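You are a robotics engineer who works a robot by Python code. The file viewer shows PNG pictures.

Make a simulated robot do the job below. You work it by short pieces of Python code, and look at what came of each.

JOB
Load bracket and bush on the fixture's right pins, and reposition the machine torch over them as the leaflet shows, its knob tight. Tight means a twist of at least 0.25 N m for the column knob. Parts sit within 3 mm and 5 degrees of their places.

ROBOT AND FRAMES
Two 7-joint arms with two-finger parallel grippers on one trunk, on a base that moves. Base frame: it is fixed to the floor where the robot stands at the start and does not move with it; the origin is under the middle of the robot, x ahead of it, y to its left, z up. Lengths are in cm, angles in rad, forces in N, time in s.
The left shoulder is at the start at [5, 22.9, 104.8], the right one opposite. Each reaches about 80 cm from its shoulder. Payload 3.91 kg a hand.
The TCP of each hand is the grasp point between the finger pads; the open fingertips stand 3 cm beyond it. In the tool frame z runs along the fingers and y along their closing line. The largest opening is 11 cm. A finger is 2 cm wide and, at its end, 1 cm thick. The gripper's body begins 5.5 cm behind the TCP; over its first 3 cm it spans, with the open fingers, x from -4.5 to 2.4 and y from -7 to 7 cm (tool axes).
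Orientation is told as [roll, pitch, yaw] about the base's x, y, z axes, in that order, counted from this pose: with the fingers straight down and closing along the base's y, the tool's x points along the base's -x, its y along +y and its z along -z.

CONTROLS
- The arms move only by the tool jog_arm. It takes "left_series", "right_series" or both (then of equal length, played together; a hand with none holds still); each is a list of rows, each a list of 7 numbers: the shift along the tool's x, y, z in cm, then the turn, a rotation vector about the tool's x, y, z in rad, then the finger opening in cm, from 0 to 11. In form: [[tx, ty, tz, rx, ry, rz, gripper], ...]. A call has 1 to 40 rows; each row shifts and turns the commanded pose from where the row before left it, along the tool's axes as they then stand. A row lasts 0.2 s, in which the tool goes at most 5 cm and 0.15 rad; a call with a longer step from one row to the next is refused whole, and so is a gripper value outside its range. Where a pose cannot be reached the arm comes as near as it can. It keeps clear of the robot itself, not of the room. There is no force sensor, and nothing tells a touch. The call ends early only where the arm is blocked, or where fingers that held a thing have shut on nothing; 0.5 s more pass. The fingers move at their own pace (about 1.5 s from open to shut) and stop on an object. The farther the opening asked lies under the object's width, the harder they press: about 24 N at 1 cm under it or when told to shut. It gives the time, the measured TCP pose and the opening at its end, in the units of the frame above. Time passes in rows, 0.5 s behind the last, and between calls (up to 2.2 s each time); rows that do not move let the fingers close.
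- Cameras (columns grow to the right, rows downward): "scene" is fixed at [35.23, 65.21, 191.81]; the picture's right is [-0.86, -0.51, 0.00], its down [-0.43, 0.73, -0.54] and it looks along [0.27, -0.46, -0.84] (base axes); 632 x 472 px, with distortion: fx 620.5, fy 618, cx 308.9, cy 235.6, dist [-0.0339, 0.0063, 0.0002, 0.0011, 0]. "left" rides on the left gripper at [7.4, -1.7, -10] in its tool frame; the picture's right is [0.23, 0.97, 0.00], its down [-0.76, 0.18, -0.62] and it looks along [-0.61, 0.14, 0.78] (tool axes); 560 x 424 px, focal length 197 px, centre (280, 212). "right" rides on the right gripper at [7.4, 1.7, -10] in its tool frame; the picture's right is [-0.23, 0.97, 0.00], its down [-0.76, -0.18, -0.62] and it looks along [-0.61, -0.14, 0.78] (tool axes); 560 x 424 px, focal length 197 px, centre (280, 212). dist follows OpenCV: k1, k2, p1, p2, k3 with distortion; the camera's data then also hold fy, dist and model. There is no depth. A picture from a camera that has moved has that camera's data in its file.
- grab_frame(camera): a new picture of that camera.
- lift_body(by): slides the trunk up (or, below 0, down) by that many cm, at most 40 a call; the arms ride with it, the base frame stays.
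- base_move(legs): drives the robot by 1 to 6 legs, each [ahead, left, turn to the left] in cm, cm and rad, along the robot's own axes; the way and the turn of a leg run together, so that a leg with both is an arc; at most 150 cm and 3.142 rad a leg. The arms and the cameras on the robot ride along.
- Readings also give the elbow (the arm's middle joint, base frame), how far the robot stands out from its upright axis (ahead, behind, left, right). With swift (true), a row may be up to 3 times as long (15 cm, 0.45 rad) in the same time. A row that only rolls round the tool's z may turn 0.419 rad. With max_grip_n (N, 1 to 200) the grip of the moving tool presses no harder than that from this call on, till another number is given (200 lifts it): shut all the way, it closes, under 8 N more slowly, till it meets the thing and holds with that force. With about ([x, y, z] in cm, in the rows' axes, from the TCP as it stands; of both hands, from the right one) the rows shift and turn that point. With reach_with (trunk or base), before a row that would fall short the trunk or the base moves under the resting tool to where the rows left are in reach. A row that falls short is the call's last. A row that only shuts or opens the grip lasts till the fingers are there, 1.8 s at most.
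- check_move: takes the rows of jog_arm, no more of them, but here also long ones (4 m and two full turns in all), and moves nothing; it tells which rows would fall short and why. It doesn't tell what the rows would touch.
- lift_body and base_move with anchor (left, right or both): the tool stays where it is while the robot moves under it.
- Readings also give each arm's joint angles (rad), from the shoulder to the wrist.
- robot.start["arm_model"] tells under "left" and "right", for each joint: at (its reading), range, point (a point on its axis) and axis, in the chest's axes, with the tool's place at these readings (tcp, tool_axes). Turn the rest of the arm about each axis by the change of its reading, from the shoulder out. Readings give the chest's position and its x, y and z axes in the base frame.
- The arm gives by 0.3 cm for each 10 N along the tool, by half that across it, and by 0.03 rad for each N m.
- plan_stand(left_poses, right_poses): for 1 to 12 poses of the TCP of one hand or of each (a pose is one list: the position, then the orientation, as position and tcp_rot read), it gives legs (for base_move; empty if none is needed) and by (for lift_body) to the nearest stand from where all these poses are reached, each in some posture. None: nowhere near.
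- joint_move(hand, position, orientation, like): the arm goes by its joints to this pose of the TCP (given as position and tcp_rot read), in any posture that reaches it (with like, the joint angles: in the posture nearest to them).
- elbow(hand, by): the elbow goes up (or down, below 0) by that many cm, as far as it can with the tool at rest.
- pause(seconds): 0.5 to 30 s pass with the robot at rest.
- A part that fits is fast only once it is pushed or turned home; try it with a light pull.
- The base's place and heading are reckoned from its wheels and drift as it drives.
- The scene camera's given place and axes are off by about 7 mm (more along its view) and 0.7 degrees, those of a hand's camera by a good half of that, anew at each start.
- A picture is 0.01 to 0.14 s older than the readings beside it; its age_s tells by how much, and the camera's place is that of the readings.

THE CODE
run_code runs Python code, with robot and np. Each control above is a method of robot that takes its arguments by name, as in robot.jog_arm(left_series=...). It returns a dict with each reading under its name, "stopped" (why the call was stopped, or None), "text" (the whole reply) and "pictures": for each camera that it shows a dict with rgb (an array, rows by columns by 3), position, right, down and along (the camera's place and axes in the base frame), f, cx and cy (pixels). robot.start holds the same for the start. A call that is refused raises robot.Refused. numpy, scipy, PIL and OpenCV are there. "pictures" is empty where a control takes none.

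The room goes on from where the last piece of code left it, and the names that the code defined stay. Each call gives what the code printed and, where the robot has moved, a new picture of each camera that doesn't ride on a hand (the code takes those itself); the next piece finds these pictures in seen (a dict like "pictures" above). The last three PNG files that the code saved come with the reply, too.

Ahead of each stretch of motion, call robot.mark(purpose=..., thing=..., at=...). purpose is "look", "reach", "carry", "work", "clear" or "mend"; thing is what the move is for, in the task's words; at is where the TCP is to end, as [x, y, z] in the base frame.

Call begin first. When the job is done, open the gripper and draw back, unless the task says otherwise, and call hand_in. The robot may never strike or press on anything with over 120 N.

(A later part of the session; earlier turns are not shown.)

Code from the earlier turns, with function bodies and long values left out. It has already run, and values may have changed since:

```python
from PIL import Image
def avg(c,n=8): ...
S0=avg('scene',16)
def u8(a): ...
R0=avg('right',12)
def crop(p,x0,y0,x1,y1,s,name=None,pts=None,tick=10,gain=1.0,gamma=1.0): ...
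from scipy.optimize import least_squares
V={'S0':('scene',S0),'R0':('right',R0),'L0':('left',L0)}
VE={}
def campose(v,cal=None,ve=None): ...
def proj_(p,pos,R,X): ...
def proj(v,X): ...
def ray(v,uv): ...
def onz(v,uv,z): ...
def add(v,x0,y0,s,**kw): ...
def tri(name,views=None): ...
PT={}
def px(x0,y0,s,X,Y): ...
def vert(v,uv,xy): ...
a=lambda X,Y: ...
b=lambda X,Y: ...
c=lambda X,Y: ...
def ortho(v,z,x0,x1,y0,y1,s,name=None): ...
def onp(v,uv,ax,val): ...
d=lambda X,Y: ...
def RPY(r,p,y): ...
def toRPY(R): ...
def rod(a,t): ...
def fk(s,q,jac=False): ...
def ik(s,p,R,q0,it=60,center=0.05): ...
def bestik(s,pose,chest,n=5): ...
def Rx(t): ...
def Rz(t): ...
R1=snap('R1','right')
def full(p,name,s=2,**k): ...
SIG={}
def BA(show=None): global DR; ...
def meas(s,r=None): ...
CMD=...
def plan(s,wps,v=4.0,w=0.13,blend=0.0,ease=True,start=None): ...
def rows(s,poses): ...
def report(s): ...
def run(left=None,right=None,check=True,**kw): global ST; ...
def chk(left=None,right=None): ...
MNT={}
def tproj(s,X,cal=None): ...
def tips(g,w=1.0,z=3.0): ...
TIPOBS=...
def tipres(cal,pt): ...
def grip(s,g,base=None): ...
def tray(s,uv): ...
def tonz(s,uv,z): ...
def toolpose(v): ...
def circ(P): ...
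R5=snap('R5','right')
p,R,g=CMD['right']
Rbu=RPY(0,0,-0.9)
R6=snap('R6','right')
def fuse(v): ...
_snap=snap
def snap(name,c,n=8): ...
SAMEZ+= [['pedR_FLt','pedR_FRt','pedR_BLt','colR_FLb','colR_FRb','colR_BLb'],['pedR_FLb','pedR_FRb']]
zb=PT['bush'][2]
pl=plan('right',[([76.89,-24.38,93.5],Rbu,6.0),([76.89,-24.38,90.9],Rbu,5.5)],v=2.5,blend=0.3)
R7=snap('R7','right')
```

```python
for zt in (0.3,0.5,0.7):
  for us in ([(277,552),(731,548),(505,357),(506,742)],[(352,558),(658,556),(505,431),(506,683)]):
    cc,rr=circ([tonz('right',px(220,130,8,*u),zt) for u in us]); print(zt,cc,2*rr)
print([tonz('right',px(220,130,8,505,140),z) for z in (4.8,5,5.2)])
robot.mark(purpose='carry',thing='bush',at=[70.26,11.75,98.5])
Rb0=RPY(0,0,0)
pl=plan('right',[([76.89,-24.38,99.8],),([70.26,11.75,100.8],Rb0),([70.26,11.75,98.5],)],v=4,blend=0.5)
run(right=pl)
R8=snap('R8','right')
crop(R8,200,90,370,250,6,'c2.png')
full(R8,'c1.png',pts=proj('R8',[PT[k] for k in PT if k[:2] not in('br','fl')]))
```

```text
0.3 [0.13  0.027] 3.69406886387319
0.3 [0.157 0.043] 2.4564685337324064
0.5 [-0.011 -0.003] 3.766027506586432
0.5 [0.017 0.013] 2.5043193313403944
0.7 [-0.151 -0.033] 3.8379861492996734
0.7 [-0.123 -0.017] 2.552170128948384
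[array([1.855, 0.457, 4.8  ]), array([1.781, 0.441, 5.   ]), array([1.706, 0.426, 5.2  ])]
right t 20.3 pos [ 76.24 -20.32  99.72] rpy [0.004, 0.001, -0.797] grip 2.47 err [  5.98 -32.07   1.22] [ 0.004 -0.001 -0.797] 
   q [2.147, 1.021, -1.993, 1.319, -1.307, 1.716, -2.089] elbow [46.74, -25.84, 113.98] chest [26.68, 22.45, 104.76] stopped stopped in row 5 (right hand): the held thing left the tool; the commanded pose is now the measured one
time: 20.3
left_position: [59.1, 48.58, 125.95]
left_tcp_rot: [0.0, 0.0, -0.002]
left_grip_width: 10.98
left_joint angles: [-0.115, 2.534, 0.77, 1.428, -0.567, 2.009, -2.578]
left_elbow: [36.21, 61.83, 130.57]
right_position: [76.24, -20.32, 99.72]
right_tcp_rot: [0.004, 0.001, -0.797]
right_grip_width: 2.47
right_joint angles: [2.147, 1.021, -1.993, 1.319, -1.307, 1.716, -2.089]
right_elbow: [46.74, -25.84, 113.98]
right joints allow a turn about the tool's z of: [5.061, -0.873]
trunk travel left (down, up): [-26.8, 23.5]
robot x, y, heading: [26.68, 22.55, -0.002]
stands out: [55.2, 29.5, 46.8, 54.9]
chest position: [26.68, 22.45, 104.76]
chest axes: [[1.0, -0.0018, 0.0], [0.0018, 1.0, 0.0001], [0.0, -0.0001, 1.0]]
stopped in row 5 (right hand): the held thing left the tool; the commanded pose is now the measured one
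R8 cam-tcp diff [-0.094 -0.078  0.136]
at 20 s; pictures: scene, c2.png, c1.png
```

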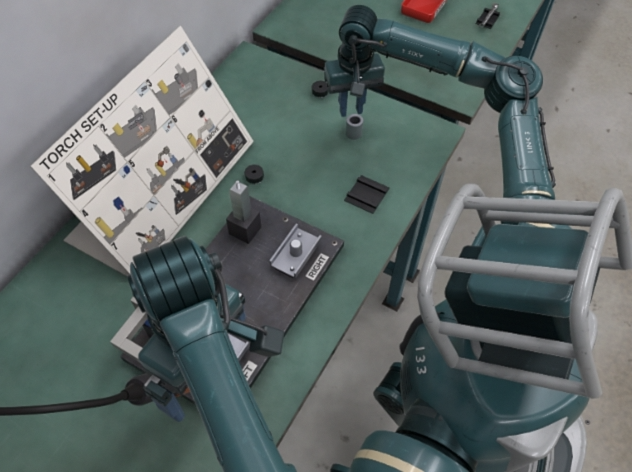

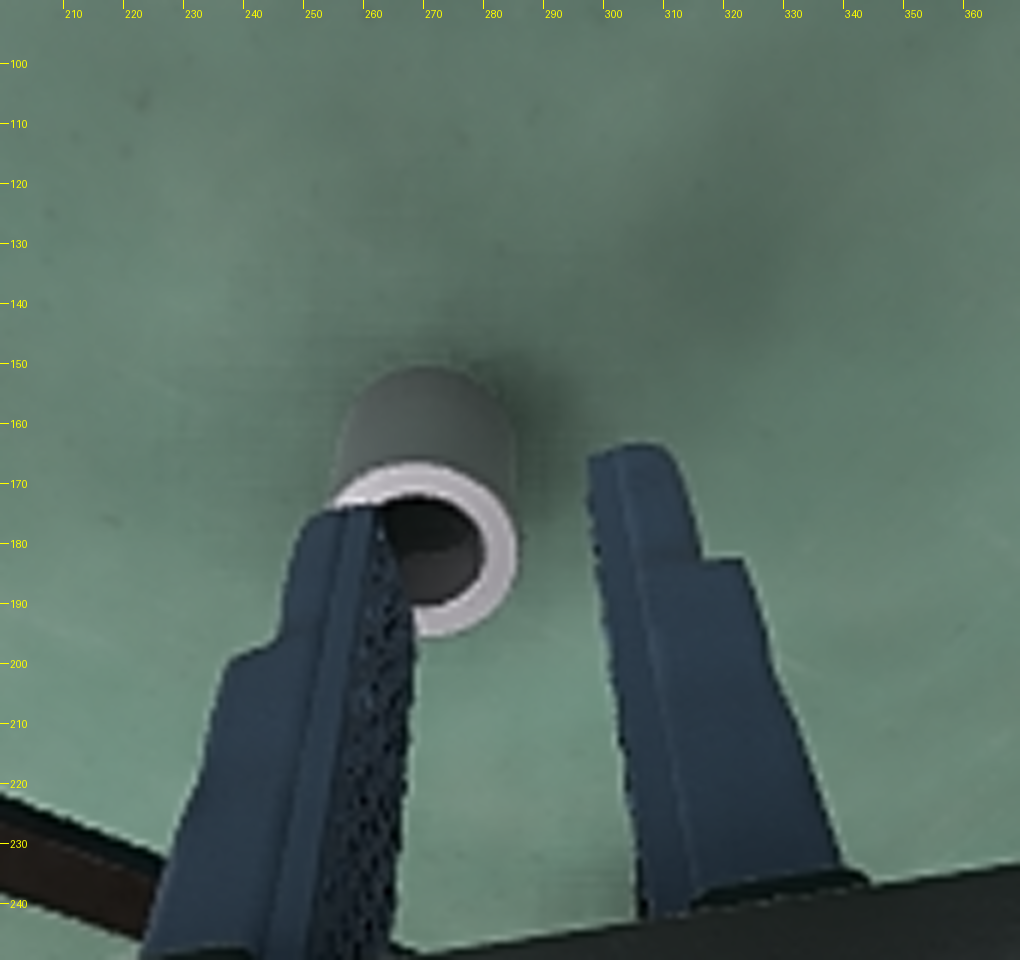

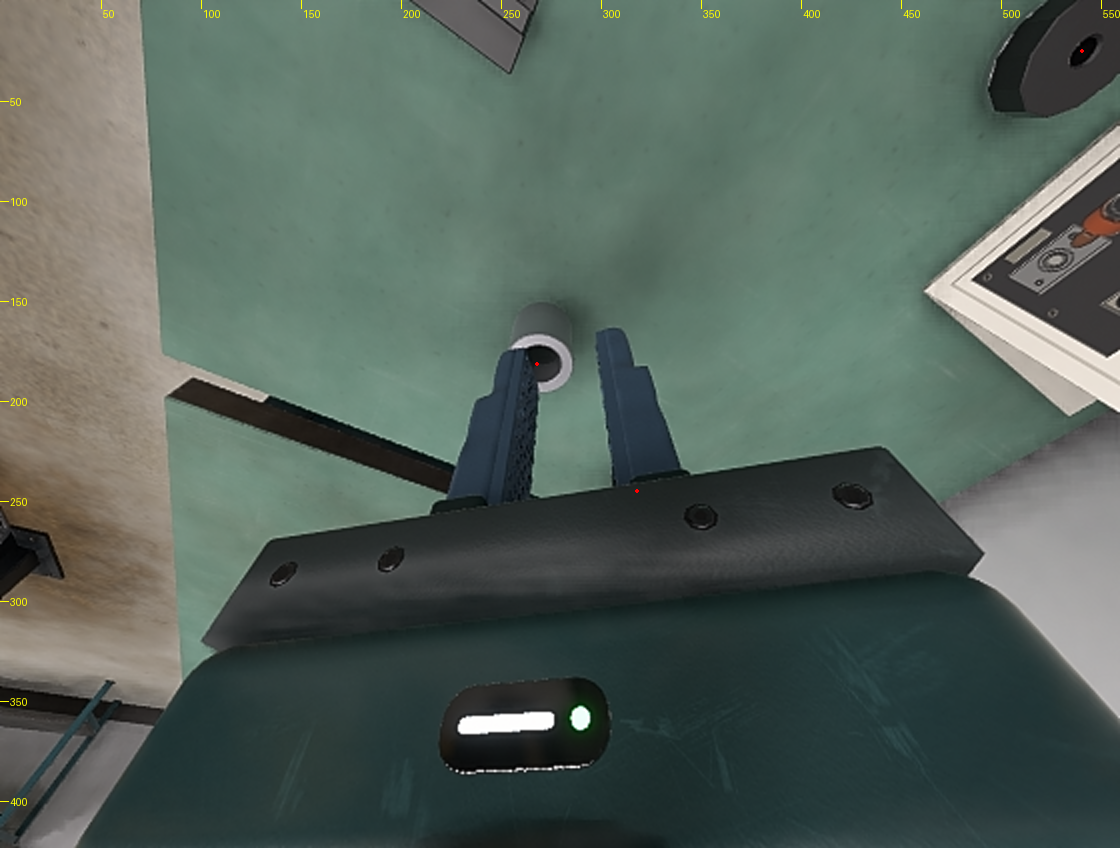

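```python
p,R=meas('right'); CMD['right']=[toolpose('R8')[0],R,2.5]; print(CMD['right'][0])
S2=snap('S2','scene',16)
a1=crop(S0,330,100,380,155,11); a2=crop(S2,330,100,380,155,11)
im=Image.new('RGB',(a1.width*2,a1.height)); im.paste(a1,(0,0)); im.paste(a2,(a1.width,0)); im.save('c1.png')
cc,rr=circ([onz('R8',px(200,90,6,*u),90.33) for u in [(333,498),(417,461),(519,552),(433,638),(490,487),(495,612)]]);print(cc,2*rr)
crop(R8,455,0,560,215,5,'c2.png',gamma=0.7)
crop(R8,235,130,315,205,12,'c3.png',gain=1.3)
```

```text
[ 76.202 -20.359  99.792]
[ 77.031 -24.368] 3.8401023155424694
at 20 s; pictures: c1.png, c2.png, c3.png
```

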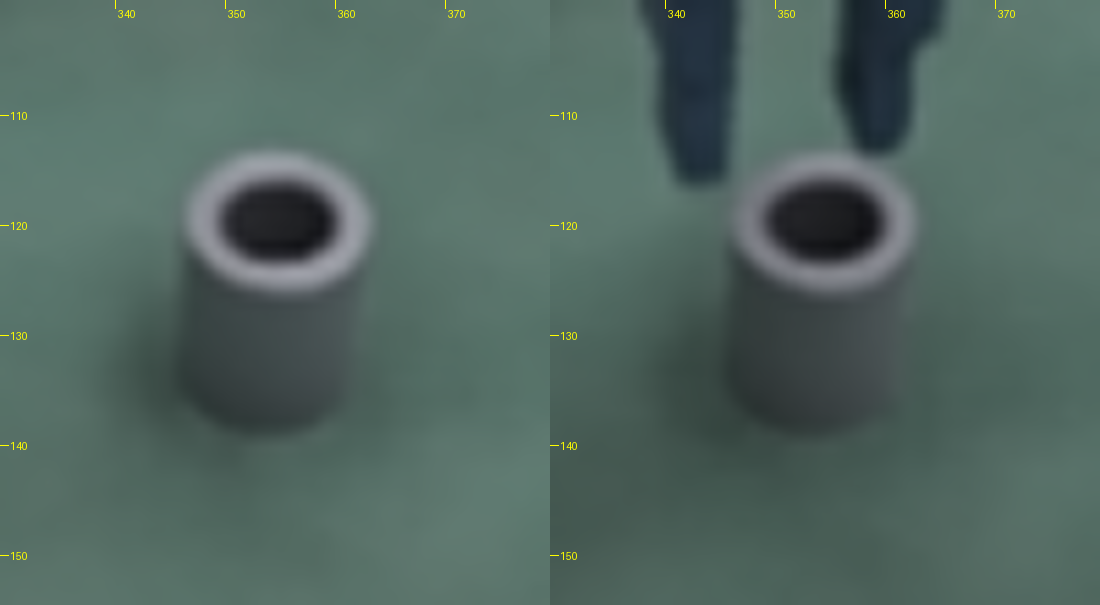

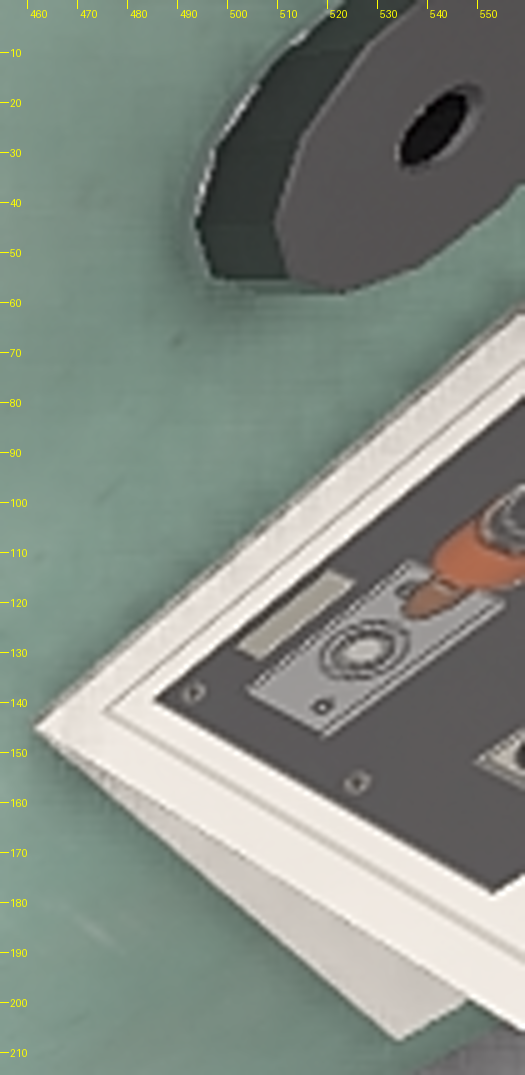

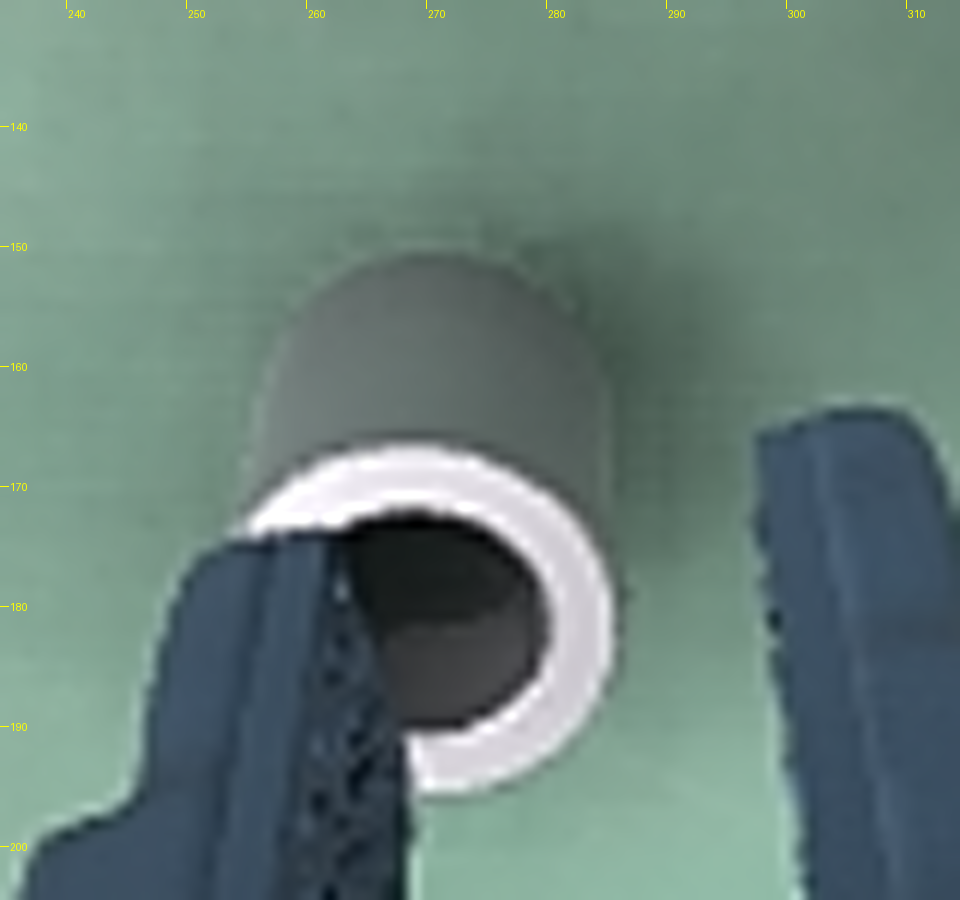

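```python
_run=run
def run(left=None,right=None,**kw):
    ok=_run(left=left,right=right,**kw)
    if not ok:
        for s,x in (('left',left),('right',right)):
            if x: p,R=meas(s); CMD[s]=[p,R,CMD[s][2]]
    return ok
robot.mark(purpose='mend',thing='bush',at=[76.96,-24.37,89.9])
pl=plan('right',[([76.96,-24.37,95.5],Rbu,6.0),([76.96,-24.37,89.9],Rbu,5.5)],v=1.8,blend=0.6)
run(right=grip('right',0,pl))
R9=snap('R9','right')
robot.mark(purpose='carry',thing='bush',at=[76.96,-24.37,91.4])
run(right=plan('right',[([76.96,-24.37,91.4],)],v=0.6))
R10=snap('R10','right')
def side(ims,name):
    im=Image.new('RGB',(sum(i.width for i in ims),max(i.height for i in ims))); x=0
    for i in ims: im.paste(i,(x,0)); x+=i.width
    im.save(name)
side([crop(p,225,130,340,255,6) for p in (R9,R10)],'c1.png')
```

```text
right t 23.4 pos [ 76.99 -24.33  89.81] rpy [0.0, 0.0, -0.899] grip 3.67 err [ 0.03  0.04 -0.09] [0.    0.    0.001] 
   q [1.951, 1.079, -2.021, 1.278, -1.37, 1.515, -2.089] elbow [47.23, -27.0, 109.86] chest [26.68, 22.46, 104.76] stopped None
R9 cam-tcp diff [-0.015 -0.061  0.06 ]
right t 24.6 pos [ 76.93 -24.42  91.12] rpy [0.0, 0.0, -0.899] grip 3.67 err [-0.03 -0.05 -0.28] [0.    0.    0.001] 
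   q [1.974, 1.075, -2.009, 1.269, -1.368, 1.552, -2.093] elbow [46.91, -26.77, 110.43] chest [26.69, 22.45, 104.75] stopped None
R10 cam-tcp diff [ 0.015 -0.131  0.22 ]
at 25 s; pictures: scene, c1.png
```

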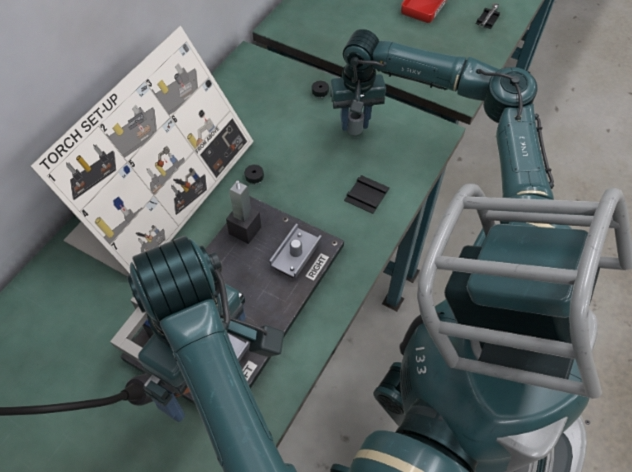

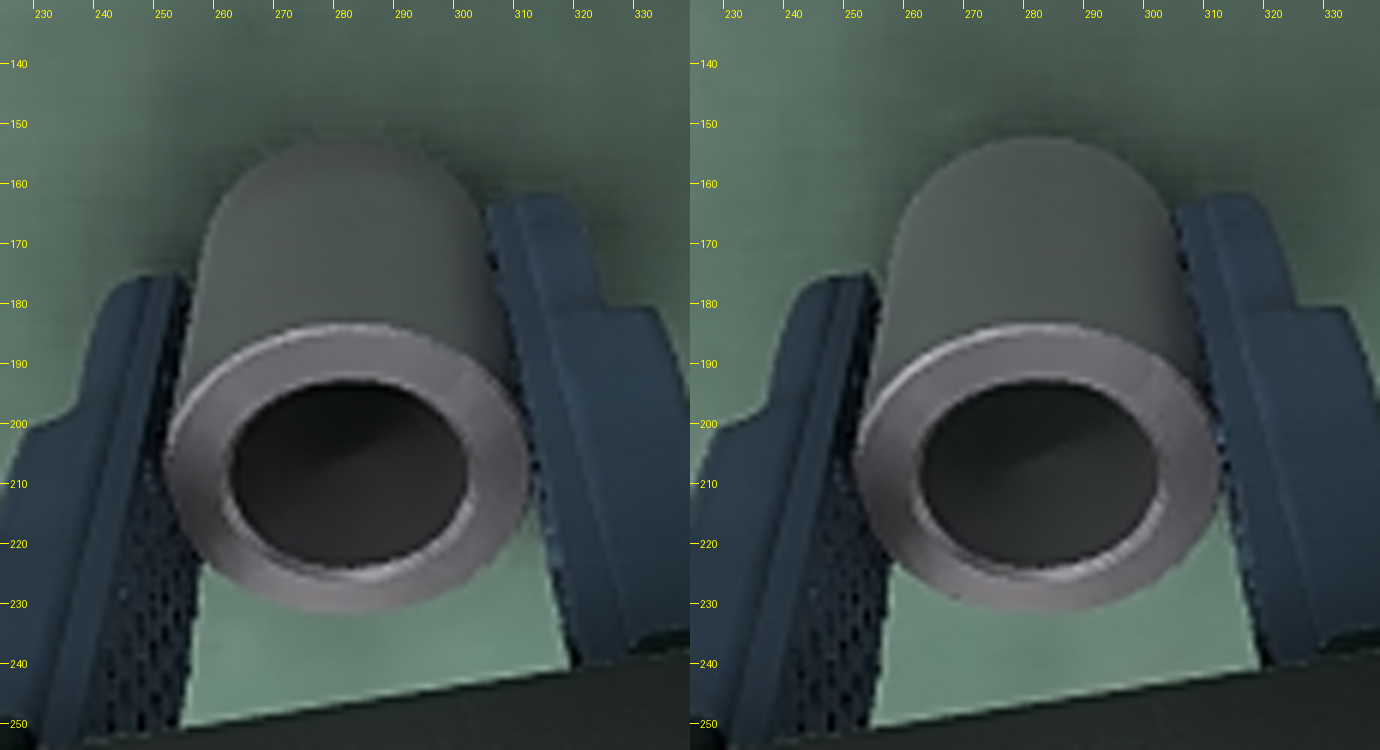

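```python
robot.mark(purpose='carry',thing='bush',at=[70.22,11.7,97.6])
pl=plan('right',[([76.5,-22,98.5],),([70.22,11.7,99.8],Rb0),([70.22,11.7,97.6],)],v=3.3,blend=0.6)
run(right=pl)
R11=snap('R11','right')
crop(R11,200,90,370,250,6,'c2.png')
full(R11,'c1.png',pts=proj('R11',[PT[k] for k in PT if k[:2] not in('br','fl')]))
```

```text
right t 28.1 pos [70.15 11.68 97.39] rpy [-0.003, -0.001, -0.002] grip 3.67 err [-0.07 -0.02 -0.21] [-0.003 -0.001 -0.002] 
   q [2.054, 0.545, -1.808, 1.756, -1.168, 1.525, -1.99] elbow [56.36, -14.89, 117.19] chest [26.68, 22.41, 104.69] stopped None
R11 cam-tcp diff [ 0.077 -0.005  0.153]
at 28 s; pictures: scene, c2.png, c1.png
```

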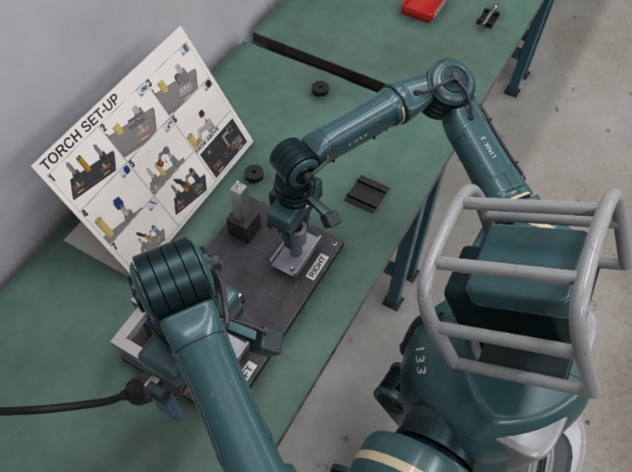

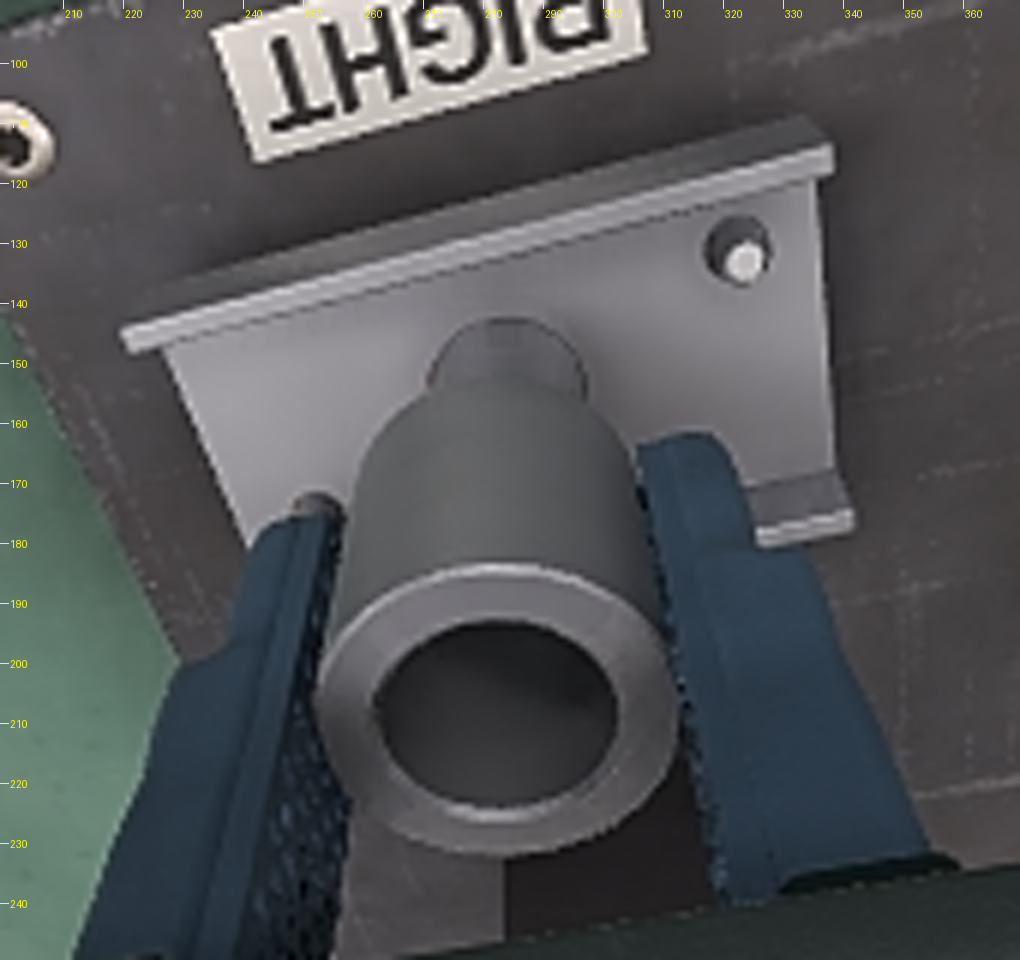

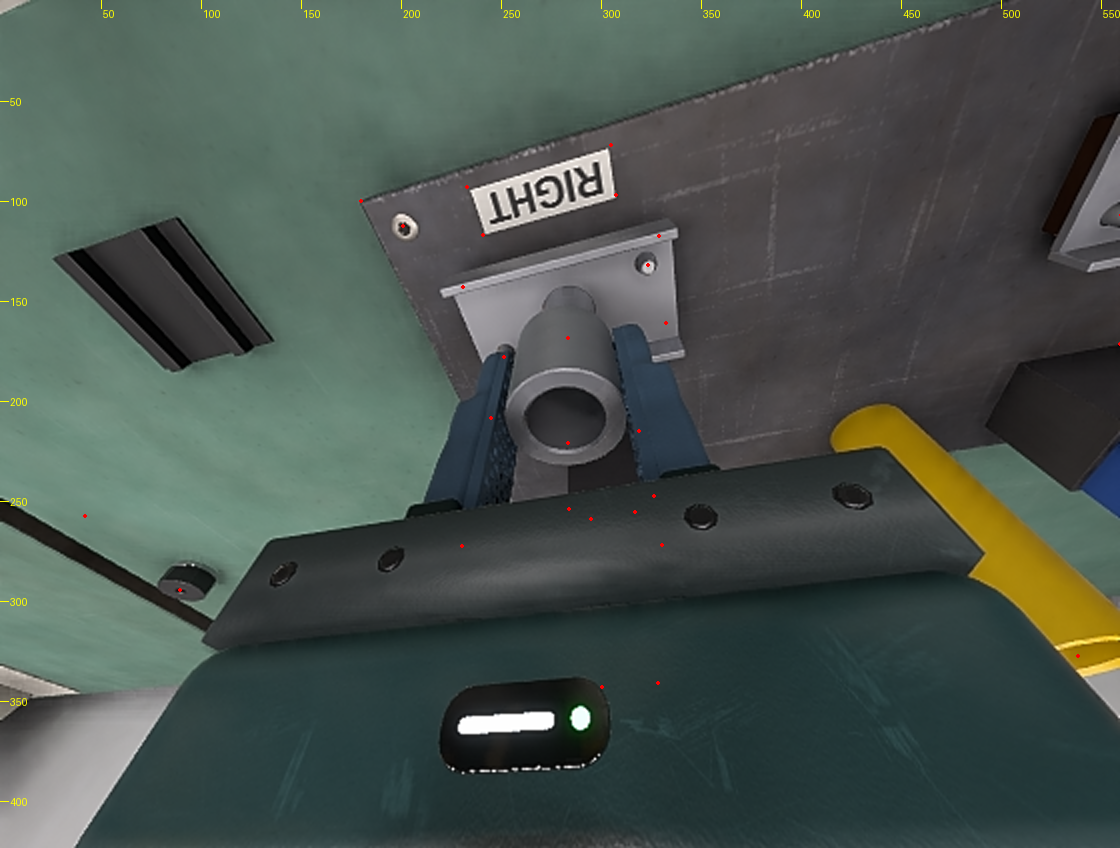

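```python
add('R11',200,90,6,pR2=(744,261),lbR_a=(211,32),lbR_b=(253,165),lbR_c=(649,52),scrFR=(13,141))
add('R11',0,0,2,lbR_d=(609,148),knobB=(179,592))
add('R8',455,0,5,knobA=(434,128)); SIG[('R8','knobA')]=1.0
BA(show=['pinR','pR1','pR2','padR_FL','knobA','knobB','colR_FLb','colR_FRb','colR_FL','colR_FR'])
tp,tR=toolpose('R11'); print(tp,VE['R11'])
for zt in (-0.4,-0.55):
  for us in ([(313,712),(681,707),(498,561),(498,857)],[(373,712),(621,710),(498,619),(498,808)]):
    cc,rr=circ([tonz('right',px(200,90,6,*u),zt) for u in us]); print(zt,cc,2*rr,tp+tR@np.r_[cc,4])
cc,rr=circ([onz('R11',px(200,90,6,*u),89.28) for u in [(428,385),(448,341),(508,317),(563,337),(586,385)]]);print(cc,2*rr)
```

```text
{'scene': array([-0.57 ,  0.076, -0.034,  0.016, -0.001, -0.01 ]), 'left': array([ 0.006,  0.2  ,  0.295,  0.005,  0.001, -0.001]), 'right': array([-0.129,  0.008,  0.047, -0.006, -0.004, -0.002])} [ 0.139 -0.16   0.004] 
 sd [0.033 0.055 0.088 0.002 0.002 0.001 0.023 0.05  0.084 0.002 0.001 0.001]
pinR [70.268 11.788 92.419] sd [0.033 0.051 0.113] {}
pR1 [71.617  8.216 90.182] sd [0.038 0.055 0.109] {}
pR2 [68.817 15.576 90.183] sd [0.036 0.038 0.106] {}
padR_FL [68.136 16.337 88.906] sd [0.04  0.043 0.119] {'L1': [-0.9, 0.1]}
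knobB [ 90.27  -31.771  88.069] sd [0.141 0.203 0.158] {}
colR_FL [ 81.358  12.928 101.646] sd [0.114 0.112 0.187] {}
colR_FR [ 81.375  10.637 101.648] sd [0.117 0.106 0.19 ] {}
knobA [89.219 -1.654 88.054] sd [0.06  0.071 0.113] {}
colR_FLb [81.023 13.203 93.423] sd [0.082 0.064 0.127] {}
colR_FRb [81.043 10.701 93.432] sd [0.084 0.083 0.128] {}
[70.153 11.672 97.457] [-0.029 -0.003 -0.005  0.     0.     0.   ]
-0.4 [-0.1   -0.044] 3.8480910249601976 [70.255 11.614 93.458]
-0.4 [-0.042 -0.03 ] 2.5243642915506617 [70.197 11.628 93.457]
-0.55 [ 0.017 -0.019] 3.7879562914421334 [70.138 11.639 93.457]
-0.55 [ 0.074 -0.004] 2.484915647277366 [70.081 11.653 93.457]
[70.387 11.792] 2.5551690437848764
at 28 s; pictures: none, as the robot has not moved
```

```python
robot.mark(purpose='carry',thing='bush',at=[70.34,11.85,93.3])
pl=plan('right',[([70.34,11.85,97.0],),([70.34,11.85,93.3],)],v=0.8,blend=0.3)
run(right=pl)
R12=snap('R12','right')
side([crop(p,225,110,340,255,6) for p in (R11,R12)],'c1.png')
L3=snap('L3','left')
crop(L3,30,50,160,200,7,'c2.png')
```

```text
right t 29.9 pos [70.34 11.84 93.45] rpy [-0.001, -0.001, -0.002] grip 3.67 err [ 0.   -0.01  0.15] [-0.001 -0.001 -0.002] 
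   q [1.998, 0.541, -1.861, 1.789, -1.229, 1.442, -1.969] elbow [56.67, -15.05, 115.56] chest [26.64, 22.42, 104.7] stopped None
R12 cam-tcp diff [ 0.017 -0.055  0.039]
L3 cam-tcp diff [ 0.083  0.025 -0.11 ]
at 30 s; pictures: scene, c1.png, c2.png
```

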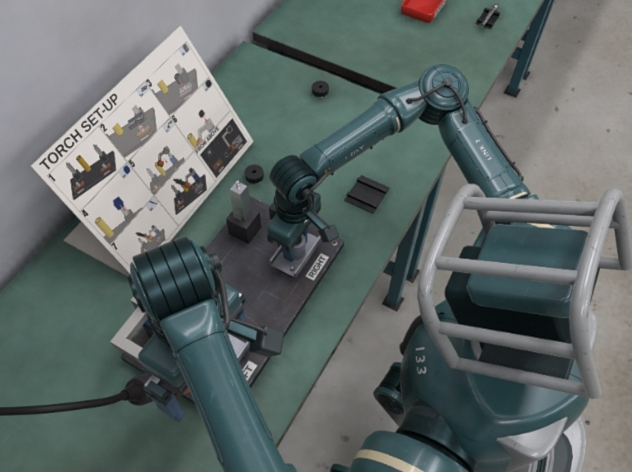

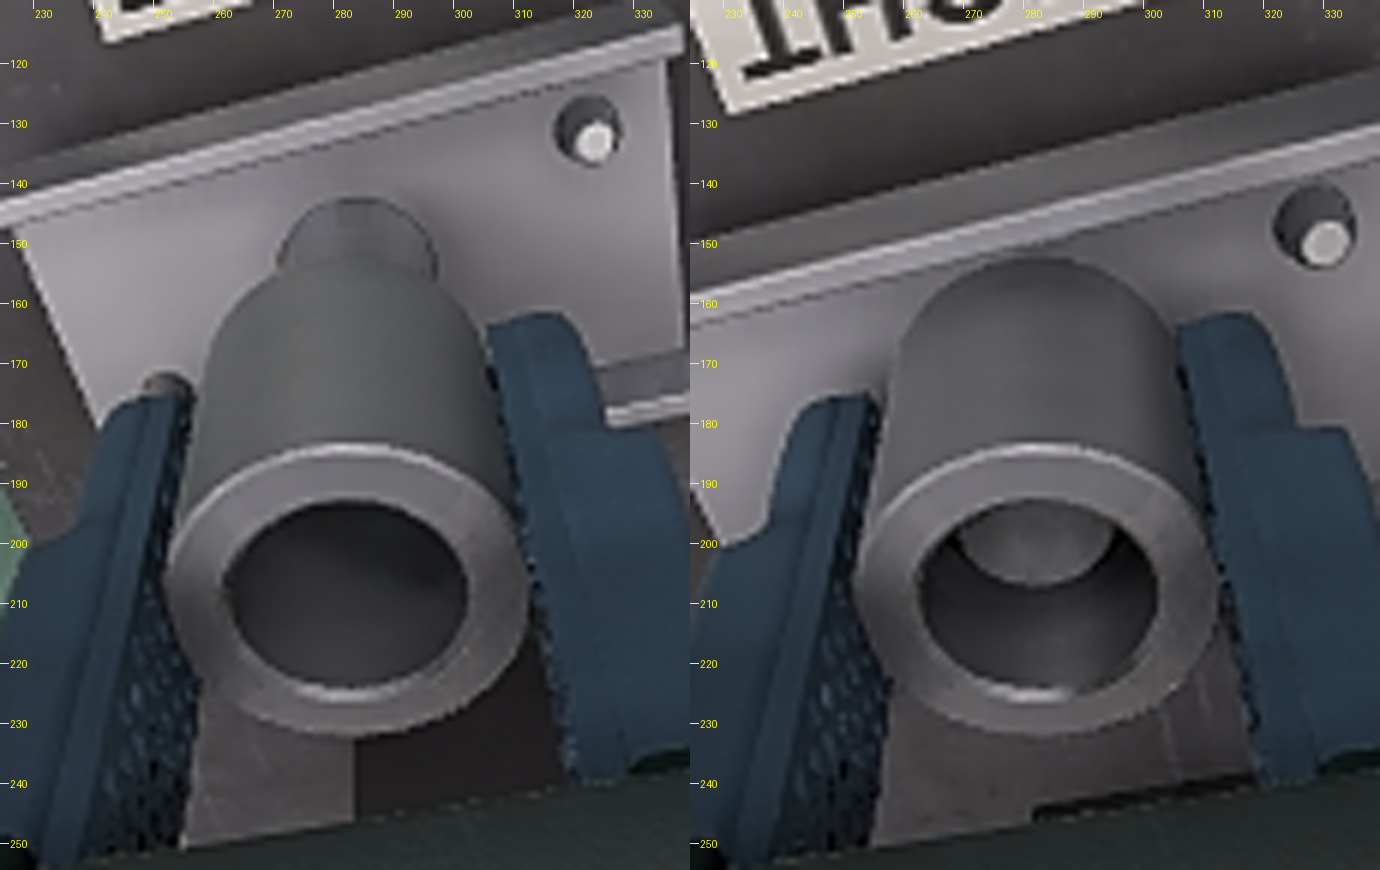

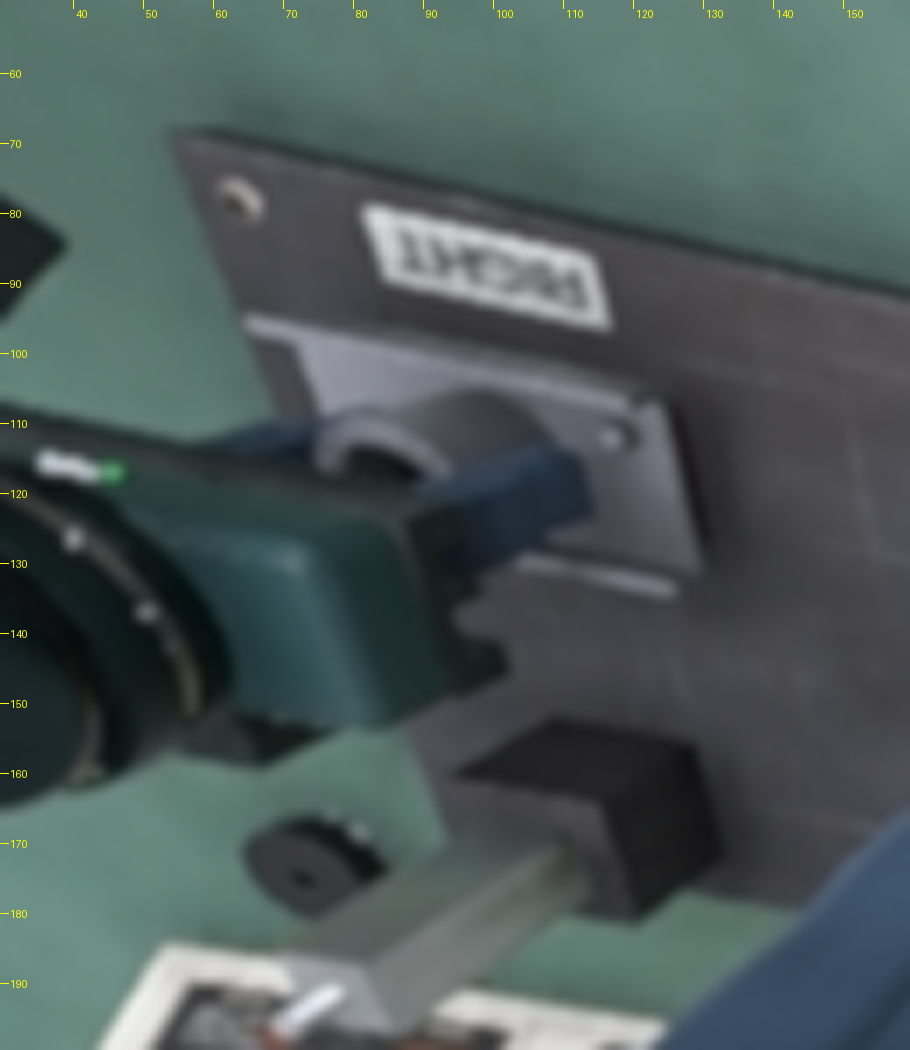

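```python
robot.mark(purpose='clear',thing='bush',at=[69,8,108])
p,R,g=CMD['right']
run(right=[(p+[0,0,0.2],R,0),(p+[0,0,0.2],R,4.9)])
Rsp=RPY(0,-0.75,0.012)
pl=plan('right',[([70.33,11.85,99.5],None,5.2),([69,8,108],Rsp,7.5)],v=3.3,blend=0.6)
run(right=pl)
R13=snap('R13','right'); L4=snap('L4','left')
full(R13,'c1.png',pts=proj('R13',[PT[k] for k in PT if k[:2] not in('br','fl')]))
SIL={'tube':[('R1',px(300,25,6,*u)) for u in [(790,242),(1030,209),(720,468),(930,472)]]+[('L1',px(175,135,6,*u)) for u in [(385,210),(450,285),(510,112),(572,178)]]+[('R0',px(400,130,8,*u)) for u in [(930,457),(1195,521),(820,620),(1060,697)]],
'handle':[('R1',px(0,0,2,*u)) for u in [(1110,113),(1110,197)]]+[('L1',px(175,135,6,*u)) for u in [(570,385),(650,472),(660,290),(740,360)]]+[('S0',px(0,330,6,*u)) for u in [(830,286),(900,264),(880,440),(950,412)]],
'noz':[('R1',px(300,25,6,*u)) for u in [(560,328),(650,317),(560,413),(650,412)]]+[('R0',px(400,130,8,*u)) for u in [(640,440),(740,465),(620,515),(710,538)]]}
def axis(x): 
    a=np.array([x[2],np.sin(x[3]),np.cos(x[3])]); return np.array([x[0],x[1],100.]),a/np.linalg.norm(a)
def silfit(SIL,x0,verbose=True):
    ks=list(SIL)
    def f(x):
        c,a=axis(x); r=[]
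        for i,k in enumerate(ks):
            for v,uv in SIL[k]:
                o,d=ray(v,uv); n=np.cross(d,a); r.append(abs((o-c)@n)/np.linalg.norm(n)-x[4+i])
        return np.array(r)
    s=least_squares(f,np.r_[x0,np.ones(len(ks))]); print(s.x,np.degrees(s.x[3]),np.round(s.fun,2)); return s.x
xt=silfit(SIL,[70,46,0,0.57])
```

```text
right t 30.6 pos [70.35 11.85 93.44] rpy [0.0, -0.003, -0.002] grip 4.85 err [ 0.01  0.   -0.06] [-0.    -0.003 -0.002] 
   q [1.998, 0.543, -1.859, 1.789, -1.229, 1.442, -1.97] elbow [56.67, -15.05, 115.56] chest [26.66, 22.42, 104.68] stopped None
right t 33.1 pos [ 68.97   8.   107.85] rpy [-0.005, -0.754, 0.012] grip 7.35 err [-0.03  0.   -0.15] [-0.004 -0.004 -0.003] 
   q [2.365, 0.787, -1.775, 2.218, -1.656, 1.408, -1.716] elbow [48.13, -20.81, 121.15] chest [26.69, 22.49, 104.89] stopped None
R13 cam-tcp diff [ 0.01  -0.003  0.117]
L4 cam-tcp diff [ 0.093  0.035 -0.11 ]
[69.712 45.757 -0.013  0.581  2.481  1.851  1.076] 33.27540974667408 [-0.07  0.   -0.04  0.    0.14  0.14  0.18 -0.05 -0.03 -0.08 -0.17 -0.03  0.04  0.05  0.06  0.01 -0.07  0.03 -0.09 -0.06  0.03 -0.01 -0.06  0.02  0.01  0.04
  0.02  0.03 -0.   -0.06]
at 33 s; pictures: scene, c1.png
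```

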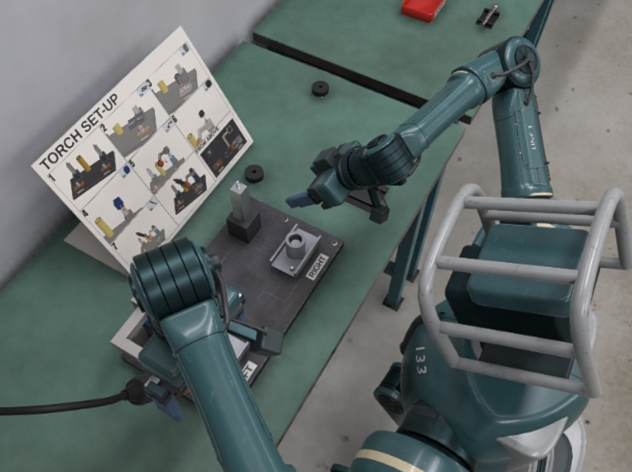

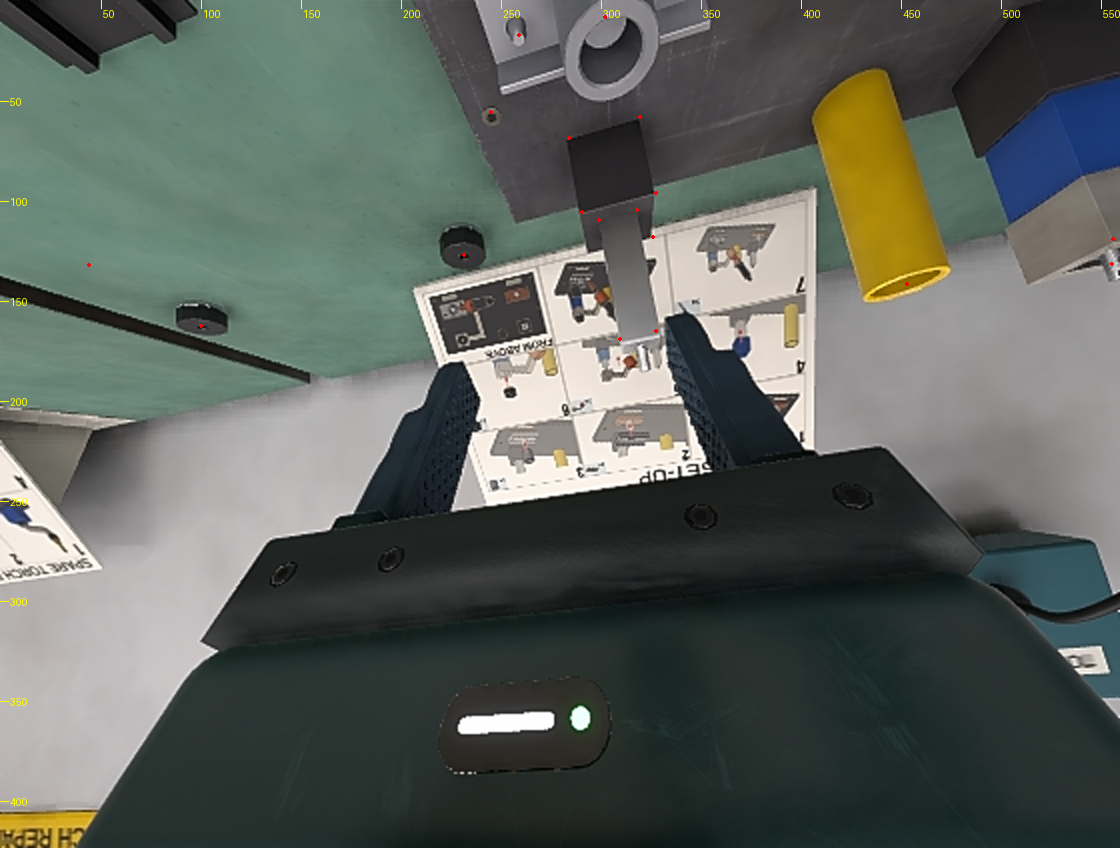

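```python
c0,a0=axis(xt)
def ring(c,a,s,r,n=24):
    u=np.cross(a,[1,0,0]);u/=np.linalg.norm(u);w=np.cross(a,u);t=np.linspace(0,2*np.pi,n,endpoint=False)
    return c+s*a+r*(np.outer(np.cos(t),u)+np.outer(np.sin(t),w))
prof=[(-9.3,0.7),(-5.2,1.08),(-2.4,2.48),(2.8,2.48),(4.0,2.05),(13.2,1.85),(16.2,0.7)]
PP=np.concatenate([ring(c0,a0,*u) for u in prof])
side([crop(R1,360,40,560,130,4,pts=proj('R1',PP)),crop(L4,220,130,330,240,6,pts=proj('L4',PP))],'c1.png')
side([crop(S0,110,345,220,420,6,pts=proj('S0',PP),gamma=0.7),crop(R0,450,170,560,230,6,pts=proj('R0',PP))],'c2.png')
crop(R13,205,0,560,200,4,'c3.png')
print(onp('R13',(490,295),0,105),onp('R13',(490,295),0,112),onp('R13',(540,308),0,95))
```

```text
[105.     42.774 127.269] [112.     47.603 129.754] [ 95.     42.055 126.323]
at 33 s; pictures: c1.png, c2.png, c3.png
```

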